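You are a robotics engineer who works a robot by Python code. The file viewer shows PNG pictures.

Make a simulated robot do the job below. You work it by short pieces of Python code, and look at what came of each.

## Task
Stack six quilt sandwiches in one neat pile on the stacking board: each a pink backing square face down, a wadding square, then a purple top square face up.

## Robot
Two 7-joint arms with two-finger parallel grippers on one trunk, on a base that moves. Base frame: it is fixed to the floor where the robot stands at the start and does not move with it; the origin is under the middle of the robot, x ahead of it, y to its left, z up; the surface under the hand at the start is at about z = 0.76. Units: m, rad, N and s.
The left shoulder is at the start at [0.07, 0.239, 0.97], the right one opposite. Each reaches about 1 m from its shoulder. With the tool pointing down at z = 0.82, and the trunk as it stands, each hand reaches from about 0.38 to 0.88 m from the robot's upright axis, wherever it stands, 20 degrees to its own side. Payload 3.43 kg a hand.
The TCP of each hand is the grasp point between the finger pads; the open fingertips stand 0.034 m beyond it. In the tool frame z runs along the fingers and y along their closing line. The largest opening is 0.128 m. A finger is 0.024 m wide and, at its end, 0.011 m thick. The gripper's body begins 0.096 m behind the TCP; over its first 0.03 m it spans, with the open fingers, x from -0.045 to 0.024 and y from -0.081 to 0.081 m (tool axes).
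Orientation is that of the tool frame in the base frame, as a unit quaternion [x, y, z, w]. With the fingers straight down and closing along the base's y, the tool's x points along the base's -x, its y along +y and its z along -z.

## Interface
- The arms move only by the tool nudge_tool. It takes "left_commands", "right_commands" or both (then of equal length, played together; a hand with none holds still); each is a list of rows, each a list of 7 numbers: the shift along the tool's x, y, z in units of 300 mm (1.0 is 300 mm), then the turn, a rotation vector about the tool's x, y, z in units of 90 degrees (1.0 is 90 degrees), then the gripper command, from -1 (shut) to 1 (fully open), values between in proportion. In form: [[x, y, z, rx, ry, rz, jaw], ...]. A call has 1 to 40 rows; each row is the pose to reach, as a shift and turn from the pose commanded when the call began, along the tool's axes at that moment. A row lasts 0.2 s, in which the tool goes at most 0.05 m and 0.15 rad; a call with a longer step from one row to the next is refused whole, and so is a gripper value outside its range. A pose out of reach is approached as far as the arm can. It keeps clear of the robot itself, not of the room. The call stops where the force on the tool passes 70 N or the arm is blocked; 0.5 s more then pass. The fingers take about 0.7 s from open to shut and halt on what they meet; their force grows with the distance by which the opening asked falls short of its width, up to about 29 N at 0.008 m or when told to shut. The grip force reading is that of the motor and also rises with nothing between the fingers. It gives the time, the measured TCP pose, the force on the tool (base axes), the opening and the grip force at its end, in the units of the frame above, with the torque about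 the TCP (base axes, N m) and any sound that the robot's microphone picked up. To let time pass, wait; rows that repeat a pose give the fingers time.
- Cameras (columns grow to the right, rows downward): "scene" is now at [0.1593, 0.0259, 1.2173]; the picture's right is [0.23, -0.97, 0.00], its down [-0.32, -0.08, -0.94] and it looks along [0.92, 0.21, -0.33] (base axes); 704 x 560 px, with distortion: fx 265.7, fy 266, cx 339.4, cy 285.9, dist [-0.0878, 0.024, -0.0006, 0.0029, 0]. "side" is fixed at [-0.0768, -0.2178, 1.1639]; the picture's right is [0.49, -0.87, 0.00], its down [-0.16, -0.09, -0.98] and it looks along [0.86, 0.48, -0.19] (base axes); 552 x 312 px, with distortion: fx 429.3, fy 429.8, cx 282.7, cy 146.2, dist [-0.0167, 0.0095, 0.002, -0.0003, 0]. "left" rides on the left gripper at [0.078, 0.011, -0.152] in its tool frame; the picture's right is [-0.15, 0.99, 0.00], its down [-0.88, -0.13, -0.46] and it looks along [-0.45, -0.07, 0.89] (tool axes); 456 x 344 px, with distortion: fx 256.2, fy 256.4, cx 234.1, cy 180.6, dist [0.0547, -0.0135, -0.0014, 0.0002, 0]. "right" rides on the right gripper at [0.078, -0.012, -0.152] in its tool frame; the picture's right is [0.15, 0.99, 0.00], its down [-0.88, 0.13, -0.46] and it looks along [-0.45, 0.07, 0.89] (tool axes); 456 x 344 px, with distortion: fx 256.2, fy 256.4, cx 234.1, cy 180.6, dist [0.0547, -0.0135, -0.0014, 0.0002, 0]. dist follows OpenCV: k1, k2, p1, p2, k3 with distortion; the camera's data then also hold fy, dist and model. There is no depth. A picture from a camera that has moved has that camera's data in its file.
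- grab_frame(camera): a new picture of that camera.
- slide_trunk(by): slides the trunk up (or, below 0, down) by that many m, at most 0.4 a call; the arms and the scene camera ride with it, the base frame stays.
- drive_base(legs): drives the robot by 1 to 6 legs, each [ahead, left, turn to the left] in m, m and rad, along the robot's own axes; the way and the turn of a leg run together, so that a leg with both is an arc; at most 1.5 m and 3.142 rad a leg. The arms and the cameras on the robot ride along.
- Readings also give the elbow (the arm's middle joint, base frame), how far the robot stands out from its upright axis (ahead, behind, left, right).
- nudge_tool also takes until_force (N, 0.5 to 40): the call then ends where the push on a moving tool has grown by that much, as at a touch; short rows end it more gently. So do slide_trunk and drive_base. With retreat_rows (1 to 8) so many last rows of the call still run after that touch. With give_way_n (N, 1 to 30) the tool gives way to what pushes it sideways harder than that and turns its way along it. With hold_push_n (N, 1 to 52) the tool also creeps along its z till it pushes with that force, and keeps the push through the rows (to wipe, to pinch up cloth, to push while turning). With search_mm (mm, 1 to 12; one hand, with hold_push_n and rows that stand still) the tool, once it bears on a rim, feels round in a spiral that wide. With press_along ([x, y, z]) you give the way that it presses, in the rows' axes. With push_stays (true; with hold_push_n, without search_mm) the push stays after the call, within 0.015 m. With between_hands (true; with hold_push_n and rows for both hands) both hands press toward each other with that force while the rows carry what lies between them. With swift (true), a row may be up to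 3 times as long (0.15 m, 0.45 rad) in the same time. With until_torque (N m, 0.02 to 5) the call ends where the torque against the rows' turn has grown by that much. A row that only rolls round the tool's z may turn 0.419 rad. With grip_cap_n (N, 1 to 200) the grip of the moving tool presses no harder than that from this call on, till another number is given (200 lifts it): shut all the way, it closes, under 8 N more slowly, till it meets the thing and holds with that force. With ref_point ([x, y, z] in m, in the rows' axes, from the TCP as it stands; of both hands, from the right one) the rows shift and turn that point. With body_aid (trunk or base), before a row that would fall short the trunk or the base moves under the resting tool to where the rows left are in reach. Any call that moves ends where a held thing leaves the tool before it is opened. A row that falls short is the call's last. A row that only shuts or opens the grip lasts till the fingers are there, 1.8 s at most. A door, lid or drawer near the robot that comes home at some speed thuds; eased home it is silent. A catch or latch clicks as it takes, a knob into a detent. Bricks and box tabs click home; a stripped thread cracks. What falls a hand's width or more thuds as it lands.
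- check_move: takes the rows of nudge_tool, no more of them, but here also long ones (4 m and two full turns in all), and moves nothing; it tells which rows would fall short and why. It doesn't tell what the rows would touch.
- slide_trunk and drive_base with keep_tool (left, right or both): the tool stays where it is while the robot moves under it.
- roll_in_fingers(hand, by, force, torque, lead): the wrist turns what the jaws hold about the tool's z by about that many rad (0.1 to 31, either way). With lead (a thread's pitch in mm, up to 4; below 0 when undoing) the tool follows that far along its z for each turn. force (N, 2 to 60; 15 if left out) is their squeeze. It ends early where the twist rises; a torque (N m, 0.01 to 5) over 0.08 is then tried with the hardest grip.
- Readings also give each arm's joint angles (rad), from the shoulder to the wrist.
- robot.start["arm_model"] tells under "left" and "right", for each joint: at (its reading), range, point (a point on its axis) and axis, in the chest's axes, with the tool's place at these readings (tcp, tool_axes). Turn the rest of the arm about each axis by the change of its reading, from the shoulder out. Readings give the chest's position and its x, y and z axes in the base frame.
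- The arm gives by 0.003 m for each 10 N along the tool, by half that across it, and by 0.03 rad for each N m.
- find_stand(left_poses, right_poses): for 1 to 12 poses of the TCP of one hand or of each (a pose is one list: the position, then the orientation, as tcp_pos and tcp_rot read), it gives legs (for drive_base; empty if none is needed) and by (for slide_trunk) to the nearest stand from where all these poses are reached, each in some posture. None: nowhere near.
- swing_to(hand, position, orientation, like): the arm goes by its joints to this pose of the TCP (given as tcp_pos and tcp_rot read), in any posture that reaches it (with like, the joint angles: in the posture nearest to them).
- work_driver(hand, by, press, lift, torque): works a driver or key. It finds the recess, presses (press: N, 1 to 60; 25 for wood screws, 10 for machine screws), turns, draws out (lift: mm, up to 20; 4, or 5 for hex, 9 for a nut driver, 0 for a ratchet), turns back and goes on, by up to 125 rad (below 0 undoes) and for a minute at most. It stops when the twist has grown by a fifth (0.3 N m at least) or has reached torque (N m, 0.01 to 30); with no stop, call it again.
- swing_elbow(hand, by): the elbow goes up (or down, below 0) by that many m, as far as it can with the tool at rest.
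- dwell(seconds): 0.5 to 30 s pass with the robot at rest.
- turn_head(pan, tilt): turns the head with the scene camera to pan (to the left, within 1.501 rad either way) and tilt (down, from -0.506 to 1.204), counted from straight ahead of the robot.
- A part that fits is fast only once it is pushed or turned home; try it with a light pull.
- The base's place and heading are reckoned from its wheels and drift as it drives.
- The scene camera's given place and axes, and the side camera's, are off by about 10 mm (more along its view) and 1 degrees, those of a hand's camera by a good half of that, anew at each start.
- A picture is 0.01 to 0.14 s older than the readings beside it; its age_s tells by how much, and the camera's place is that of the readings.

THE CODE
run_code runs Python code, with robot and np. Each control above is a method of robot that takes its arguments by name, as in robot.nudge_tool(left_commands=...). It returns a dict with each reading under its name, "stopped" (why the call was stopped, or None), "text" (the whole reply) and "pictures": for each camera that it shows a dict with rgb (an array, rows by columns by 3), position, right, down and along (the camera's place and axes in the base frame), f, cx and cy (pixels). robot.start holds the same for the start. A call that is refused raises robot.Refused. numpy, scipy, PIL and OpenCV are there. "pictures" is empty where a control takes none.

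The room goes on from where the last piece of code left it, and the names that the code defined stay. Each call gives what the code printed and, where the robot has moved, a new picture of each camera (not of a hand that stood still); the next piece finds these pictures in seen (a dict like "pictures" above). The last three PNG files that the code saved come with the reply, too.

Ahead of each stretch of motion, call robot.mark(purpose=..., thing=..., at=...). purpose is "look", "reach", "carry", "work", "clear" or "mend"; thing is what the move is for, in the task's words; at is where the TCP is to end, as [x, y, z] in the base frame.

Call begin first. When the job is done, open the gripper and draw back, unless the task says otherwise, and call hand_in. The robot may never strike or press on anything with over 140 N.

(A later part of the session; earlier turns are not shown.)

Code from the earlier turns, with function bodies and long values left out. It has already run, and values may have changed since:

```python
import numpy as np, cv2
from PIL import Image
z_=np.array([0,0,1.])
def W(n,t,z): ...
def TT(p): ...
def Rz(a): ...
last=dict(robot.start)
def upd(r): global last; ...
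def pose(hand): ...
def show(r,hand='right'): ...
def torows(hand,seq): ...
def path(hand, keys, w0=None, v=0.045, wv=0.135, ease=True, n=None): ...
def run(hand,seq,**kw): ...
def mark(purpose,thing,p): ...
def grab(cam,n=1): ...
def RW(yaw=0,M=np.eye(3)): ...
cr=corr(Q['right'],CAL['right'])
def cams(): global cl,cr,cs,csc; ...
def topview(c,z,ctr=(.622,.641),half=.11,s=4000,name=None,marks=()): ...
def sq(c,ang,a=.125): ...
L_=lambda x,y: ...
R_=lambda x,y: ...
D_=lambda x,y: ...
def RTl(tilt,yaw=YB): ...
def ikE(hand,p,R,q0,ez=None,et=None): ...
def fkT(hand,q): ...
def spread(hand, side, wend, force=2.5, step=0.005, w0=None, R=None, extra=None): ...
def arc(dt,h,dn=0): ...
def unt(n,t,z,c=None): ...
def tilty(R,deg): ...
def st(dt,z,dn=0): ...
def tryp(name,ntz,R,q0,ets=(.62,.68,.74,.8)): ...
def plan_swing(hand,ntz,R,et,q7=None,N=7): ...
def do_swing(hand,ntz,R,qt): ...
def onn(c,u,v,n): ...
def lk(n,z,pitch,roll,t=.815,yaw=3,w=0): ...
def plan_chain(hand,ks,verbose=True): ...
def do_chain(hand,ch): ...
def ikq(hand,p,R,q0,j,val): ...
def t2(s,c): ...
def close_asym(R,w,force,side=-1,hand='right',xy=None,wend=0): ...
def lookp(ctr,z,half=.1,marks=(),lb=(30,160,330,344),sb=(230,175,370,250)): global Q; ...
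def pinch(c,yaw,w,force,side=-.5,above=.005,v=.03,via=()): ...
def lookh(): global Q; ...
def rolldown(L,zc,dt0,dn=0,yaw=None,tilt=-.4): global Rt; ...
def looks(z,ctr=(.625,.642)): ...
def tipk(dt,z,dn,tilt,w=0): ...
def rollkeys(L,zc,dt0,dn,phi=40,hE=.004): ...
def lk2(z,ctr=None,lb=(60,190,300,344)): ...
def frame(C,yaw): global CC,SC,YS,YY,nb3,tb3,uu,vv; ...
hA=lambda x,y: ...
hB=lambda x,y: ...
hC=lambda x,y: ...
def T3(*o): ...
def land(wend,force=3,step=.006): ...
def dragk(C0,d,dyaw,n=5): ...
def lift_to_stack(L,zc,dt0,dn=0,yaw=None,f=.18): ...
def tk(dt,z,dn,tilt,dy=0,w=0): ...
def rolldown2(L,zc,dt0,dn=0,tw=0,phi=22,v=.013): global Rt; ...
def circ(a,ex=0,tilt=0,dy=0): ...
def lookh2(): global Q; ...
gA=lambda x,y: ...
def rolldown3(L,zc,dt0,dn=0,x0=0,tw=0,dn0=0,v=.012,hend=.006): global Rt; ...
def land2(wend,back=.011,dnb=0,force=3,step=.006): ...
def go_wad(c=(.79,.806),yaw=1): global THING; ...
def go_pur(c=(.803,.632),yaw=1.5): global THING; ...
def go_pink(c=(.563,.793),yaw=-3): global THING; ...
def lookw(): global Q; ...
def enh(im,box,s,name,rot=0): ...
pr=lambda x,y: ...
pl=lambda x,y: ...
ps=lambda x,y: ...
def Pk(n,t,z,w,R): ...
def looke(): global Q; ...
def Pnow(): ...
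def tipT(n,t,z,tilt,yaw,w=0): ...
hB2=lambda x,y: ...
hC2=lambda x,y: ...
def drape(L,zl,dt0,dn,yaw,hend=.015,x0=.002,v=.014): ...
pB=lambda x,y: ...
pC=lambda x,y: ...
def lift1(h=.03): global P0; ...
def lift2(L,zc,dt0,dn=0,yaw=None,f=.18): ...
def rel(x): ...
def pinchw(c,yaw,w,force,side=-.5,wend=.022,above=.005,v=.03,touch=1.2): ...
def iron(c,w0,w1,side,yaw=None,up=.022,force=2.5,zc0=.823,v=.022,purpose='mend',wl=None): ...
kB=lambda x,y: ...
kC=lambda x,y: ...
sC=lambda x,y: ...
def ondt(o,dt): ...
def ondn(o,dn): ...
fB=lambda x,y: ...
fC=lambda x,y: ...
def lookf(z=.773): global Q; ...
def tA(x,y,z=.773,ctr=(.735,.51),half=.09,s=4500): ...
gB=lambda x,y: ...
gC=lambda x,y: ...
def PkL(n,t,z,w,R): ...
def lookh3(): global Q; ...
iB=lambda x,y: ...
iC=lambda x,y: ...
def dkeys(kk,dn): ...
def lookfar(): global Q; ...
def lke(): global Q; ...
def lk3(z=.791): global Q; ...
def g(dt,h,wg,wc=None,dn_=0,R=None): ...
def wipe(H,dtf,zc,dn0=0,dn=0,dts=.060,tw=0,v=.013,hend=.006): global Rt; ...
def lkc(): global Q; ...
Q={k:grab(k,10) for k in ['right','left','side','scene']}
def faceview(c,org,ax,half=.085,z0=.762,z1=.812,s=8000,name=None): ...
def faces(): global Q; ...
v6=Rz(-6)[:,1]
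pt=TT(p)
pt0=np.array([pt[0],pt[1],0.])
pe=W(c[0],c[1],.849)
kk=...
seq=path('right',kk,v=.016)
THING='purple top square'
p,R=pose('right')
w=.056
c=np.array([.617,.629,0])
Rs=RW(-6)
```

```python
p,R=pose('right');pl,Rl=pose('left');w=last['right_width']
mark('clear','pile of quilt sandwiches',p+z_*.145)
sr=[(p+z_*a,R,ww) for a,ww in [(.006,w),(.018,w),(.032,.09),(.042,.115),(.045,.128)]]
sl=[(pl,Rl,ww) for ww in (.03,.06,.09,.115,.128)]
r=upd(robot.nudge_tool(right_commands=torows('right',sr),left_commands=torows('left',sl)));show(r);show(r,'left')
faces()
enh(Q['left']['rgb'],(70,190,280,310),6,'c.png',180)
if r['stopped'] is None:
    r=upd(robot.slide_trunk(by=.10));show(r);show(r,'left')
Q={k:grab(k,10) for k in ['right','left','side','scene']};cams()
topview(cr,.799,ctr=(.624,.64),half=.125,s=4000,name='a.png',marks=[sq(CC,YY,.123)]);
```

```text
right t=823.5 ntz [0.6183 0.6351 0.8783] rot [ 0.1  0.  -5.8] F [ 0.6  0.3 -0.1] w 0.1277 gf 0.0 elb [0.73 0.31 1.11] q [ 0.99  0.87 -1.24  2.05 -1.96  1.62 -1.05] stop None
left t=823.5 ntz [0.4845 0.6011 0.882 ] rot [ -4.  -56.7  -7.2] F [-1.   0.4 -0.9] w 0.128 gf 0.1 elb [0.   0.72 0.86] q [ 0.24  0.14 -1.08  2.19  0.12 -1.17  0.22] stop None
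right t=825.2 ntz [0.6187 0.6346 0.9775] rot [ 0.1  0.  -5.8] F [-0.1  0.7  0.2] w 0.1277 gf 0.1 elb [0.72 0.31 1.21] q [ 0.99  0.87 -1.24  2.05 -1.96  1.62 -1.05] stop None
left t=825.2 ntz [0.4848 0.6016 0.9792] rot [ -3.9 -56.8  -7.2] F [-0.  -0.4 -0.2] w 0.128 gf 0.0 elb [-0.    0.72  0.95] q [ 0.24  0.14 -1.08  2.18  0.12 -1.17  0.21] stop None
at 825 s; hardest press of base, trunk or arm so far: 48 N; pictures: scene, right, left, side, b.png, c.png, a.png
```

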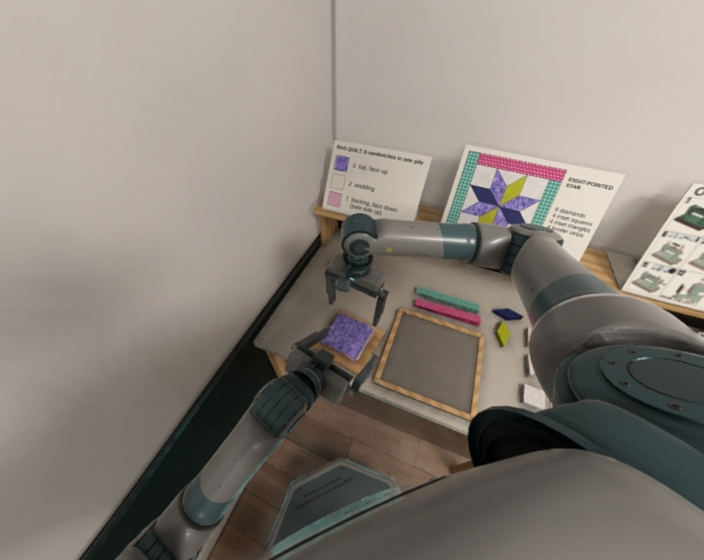

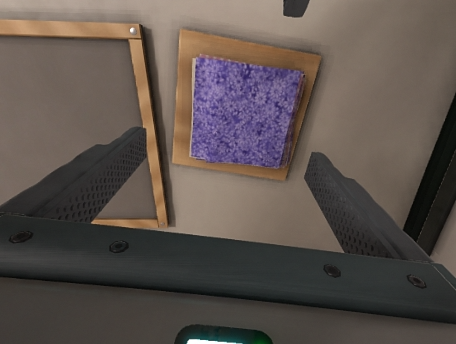

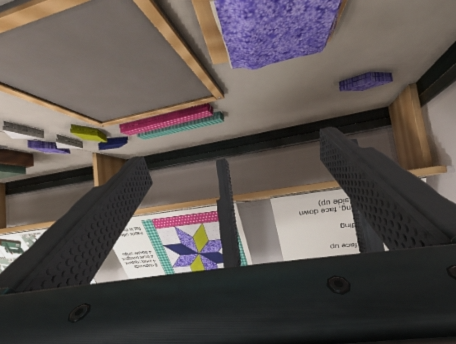

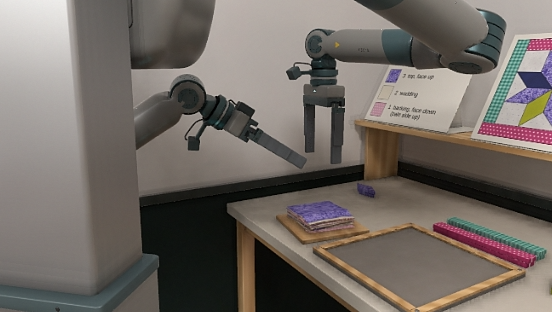

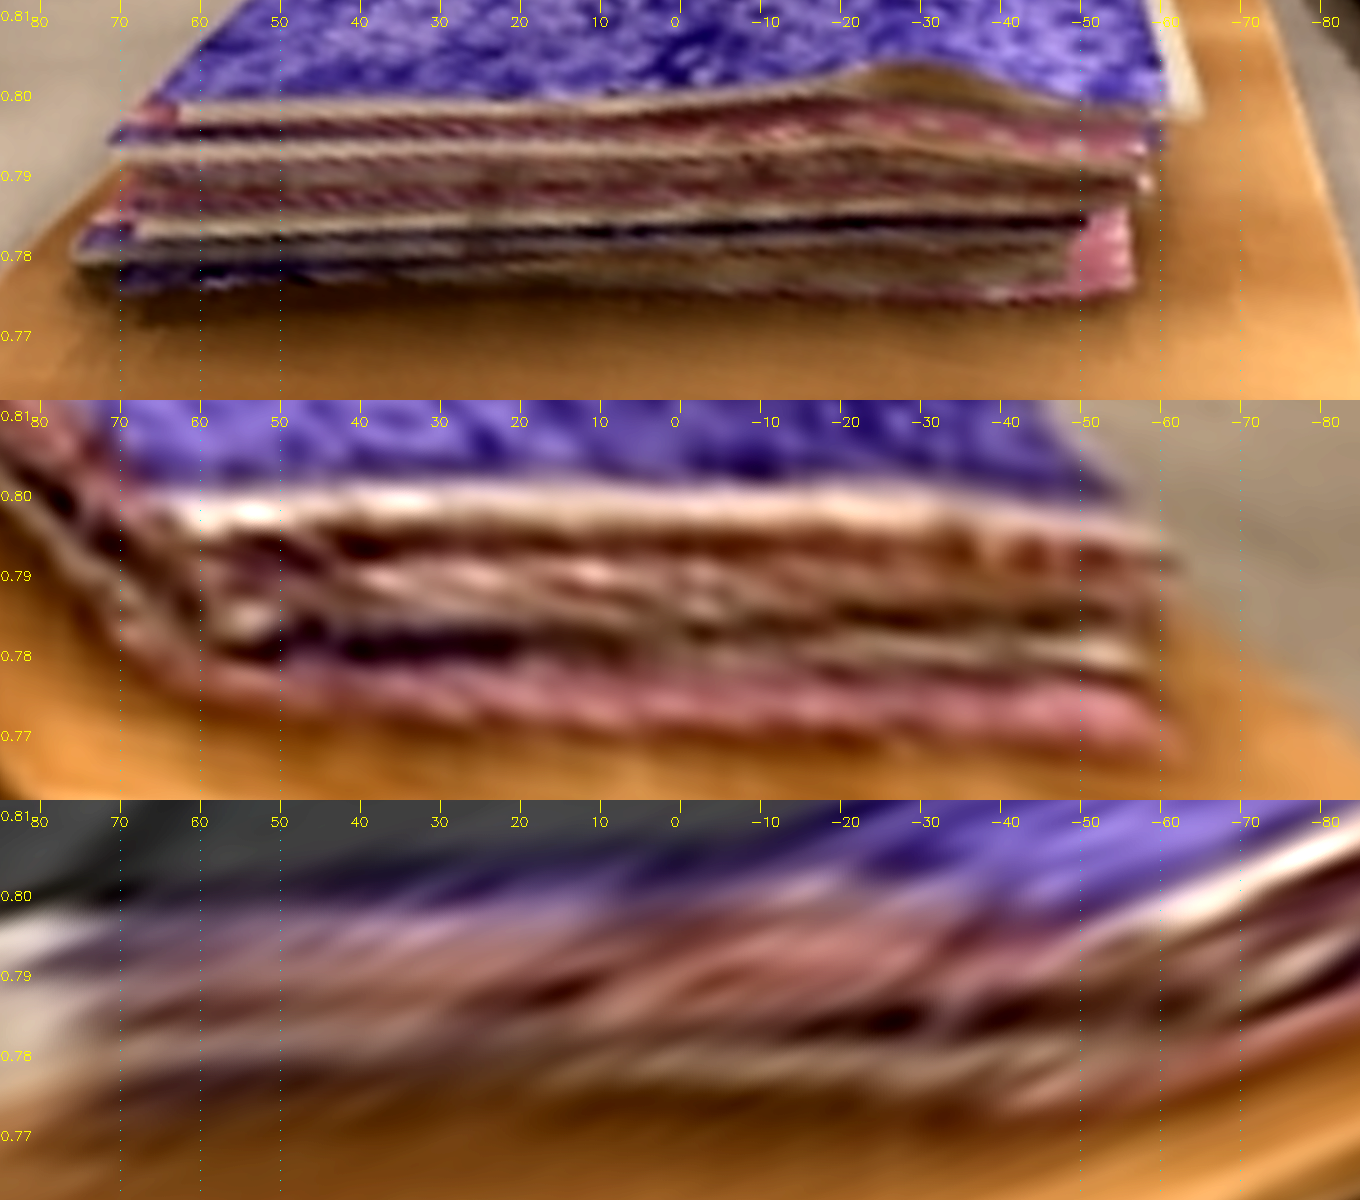

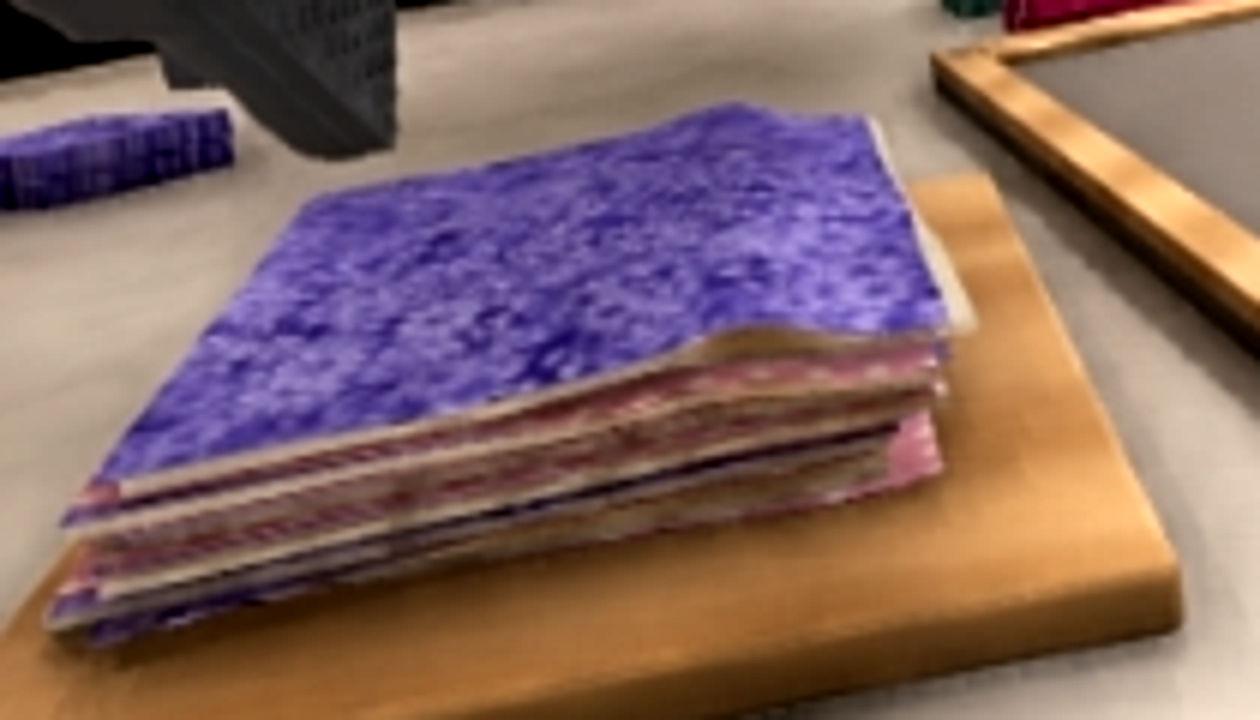

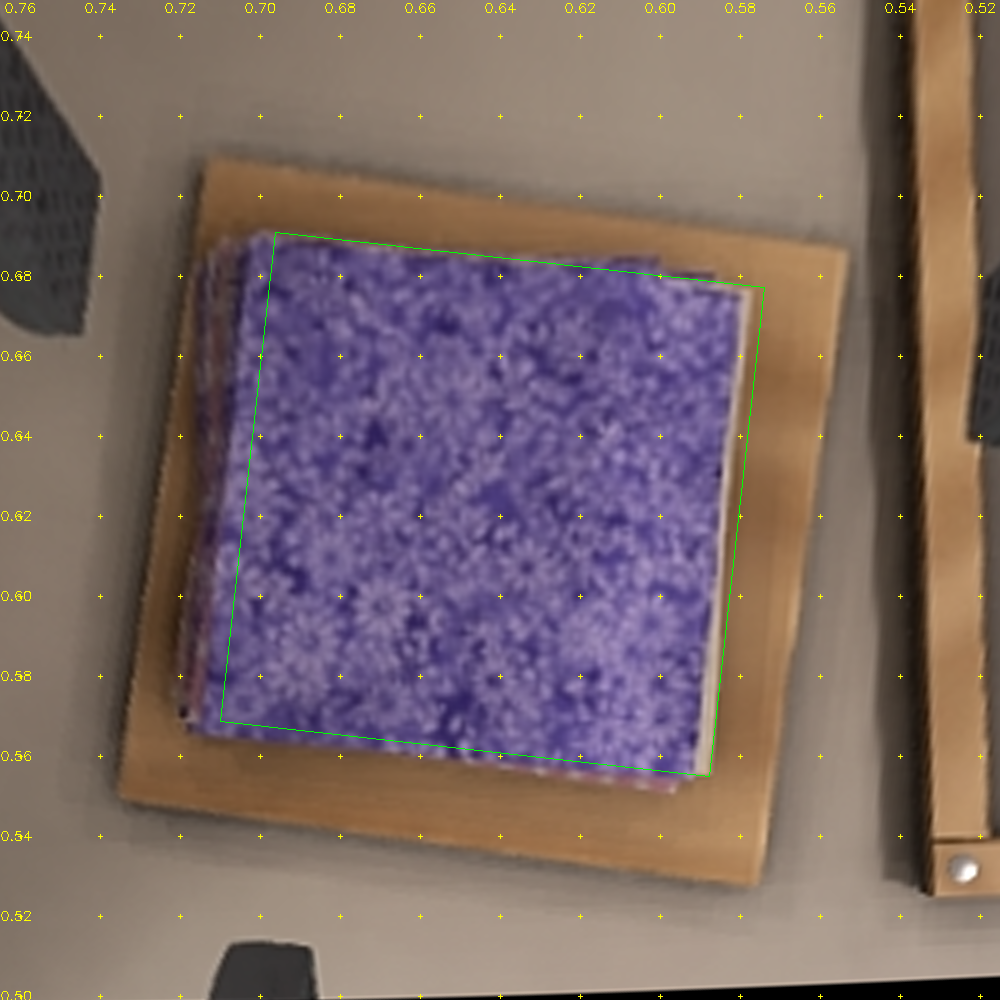

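```python
Q={k:grab(k,14) for k in ['right','left','side','scene']};cams()
enh(Q['right']['rgb'],(125,150,295,325),6,'a.png',180)
s0=robot.start['pictures']['side']['rgb'];s1=Q['side']['rgb']
Image.fromarray(np.vstack([s0,s1])).resize((1104,1248),Image.BICUBIC).save('b.png')
topview(cr,.775,ctr=(.624,.645),half=.115,s=4500,name='c.png');
```

```text
at 825 s; hardest press of base, trunk or arm so far: 48 N; pictures: a.png, b.png, c.png
```

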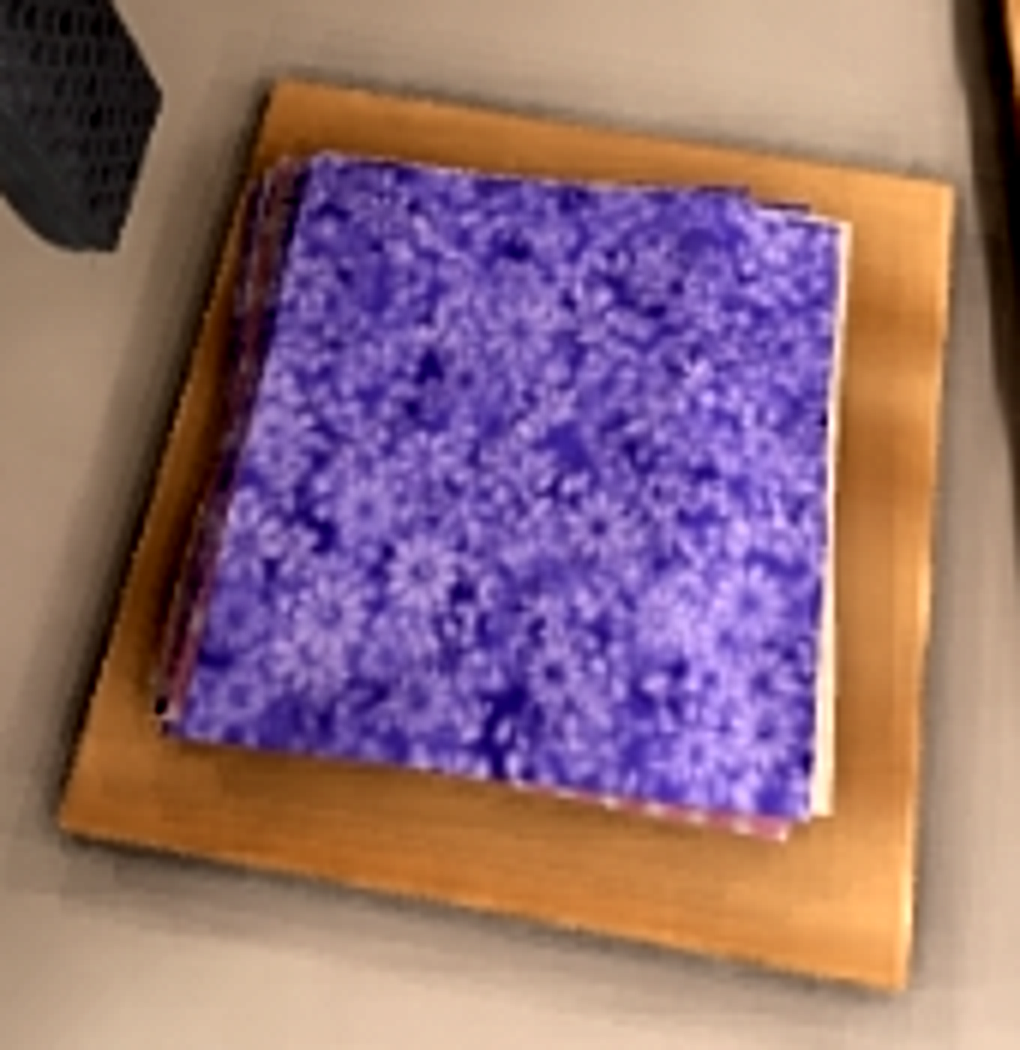

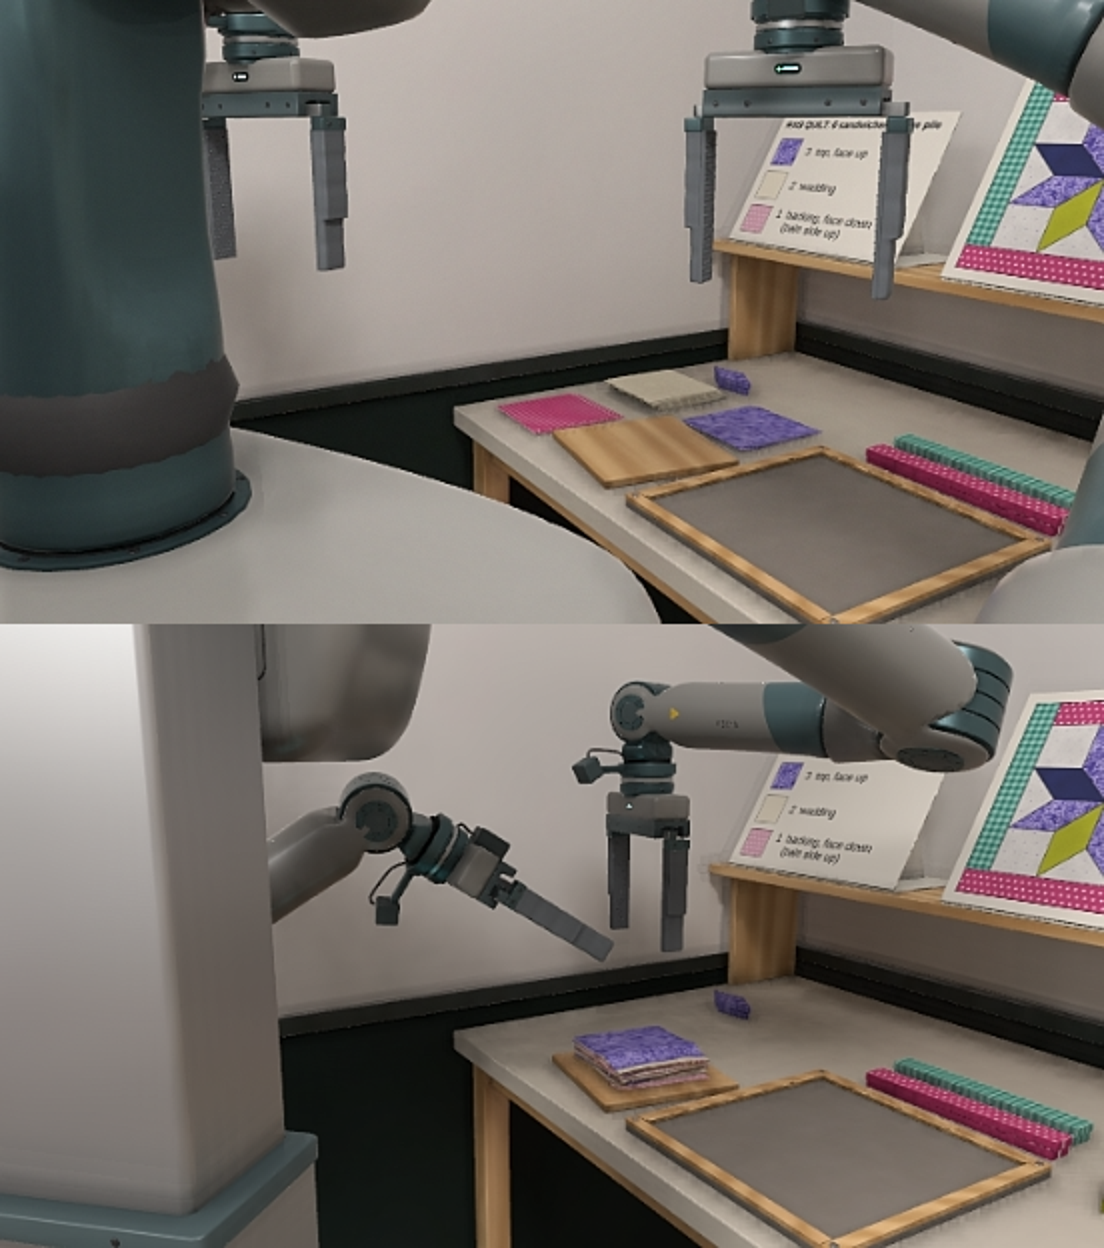

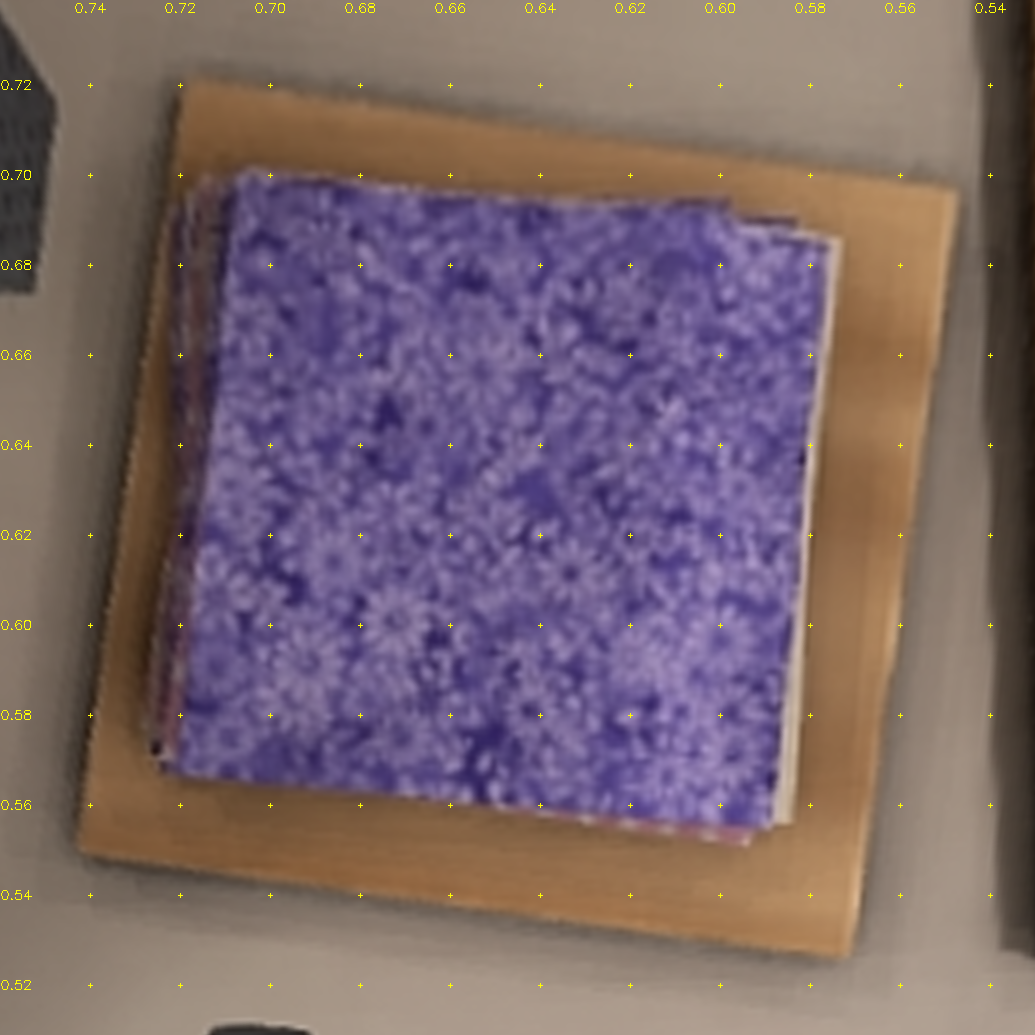

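Request:
hand_in()

```text
Handed in.
```

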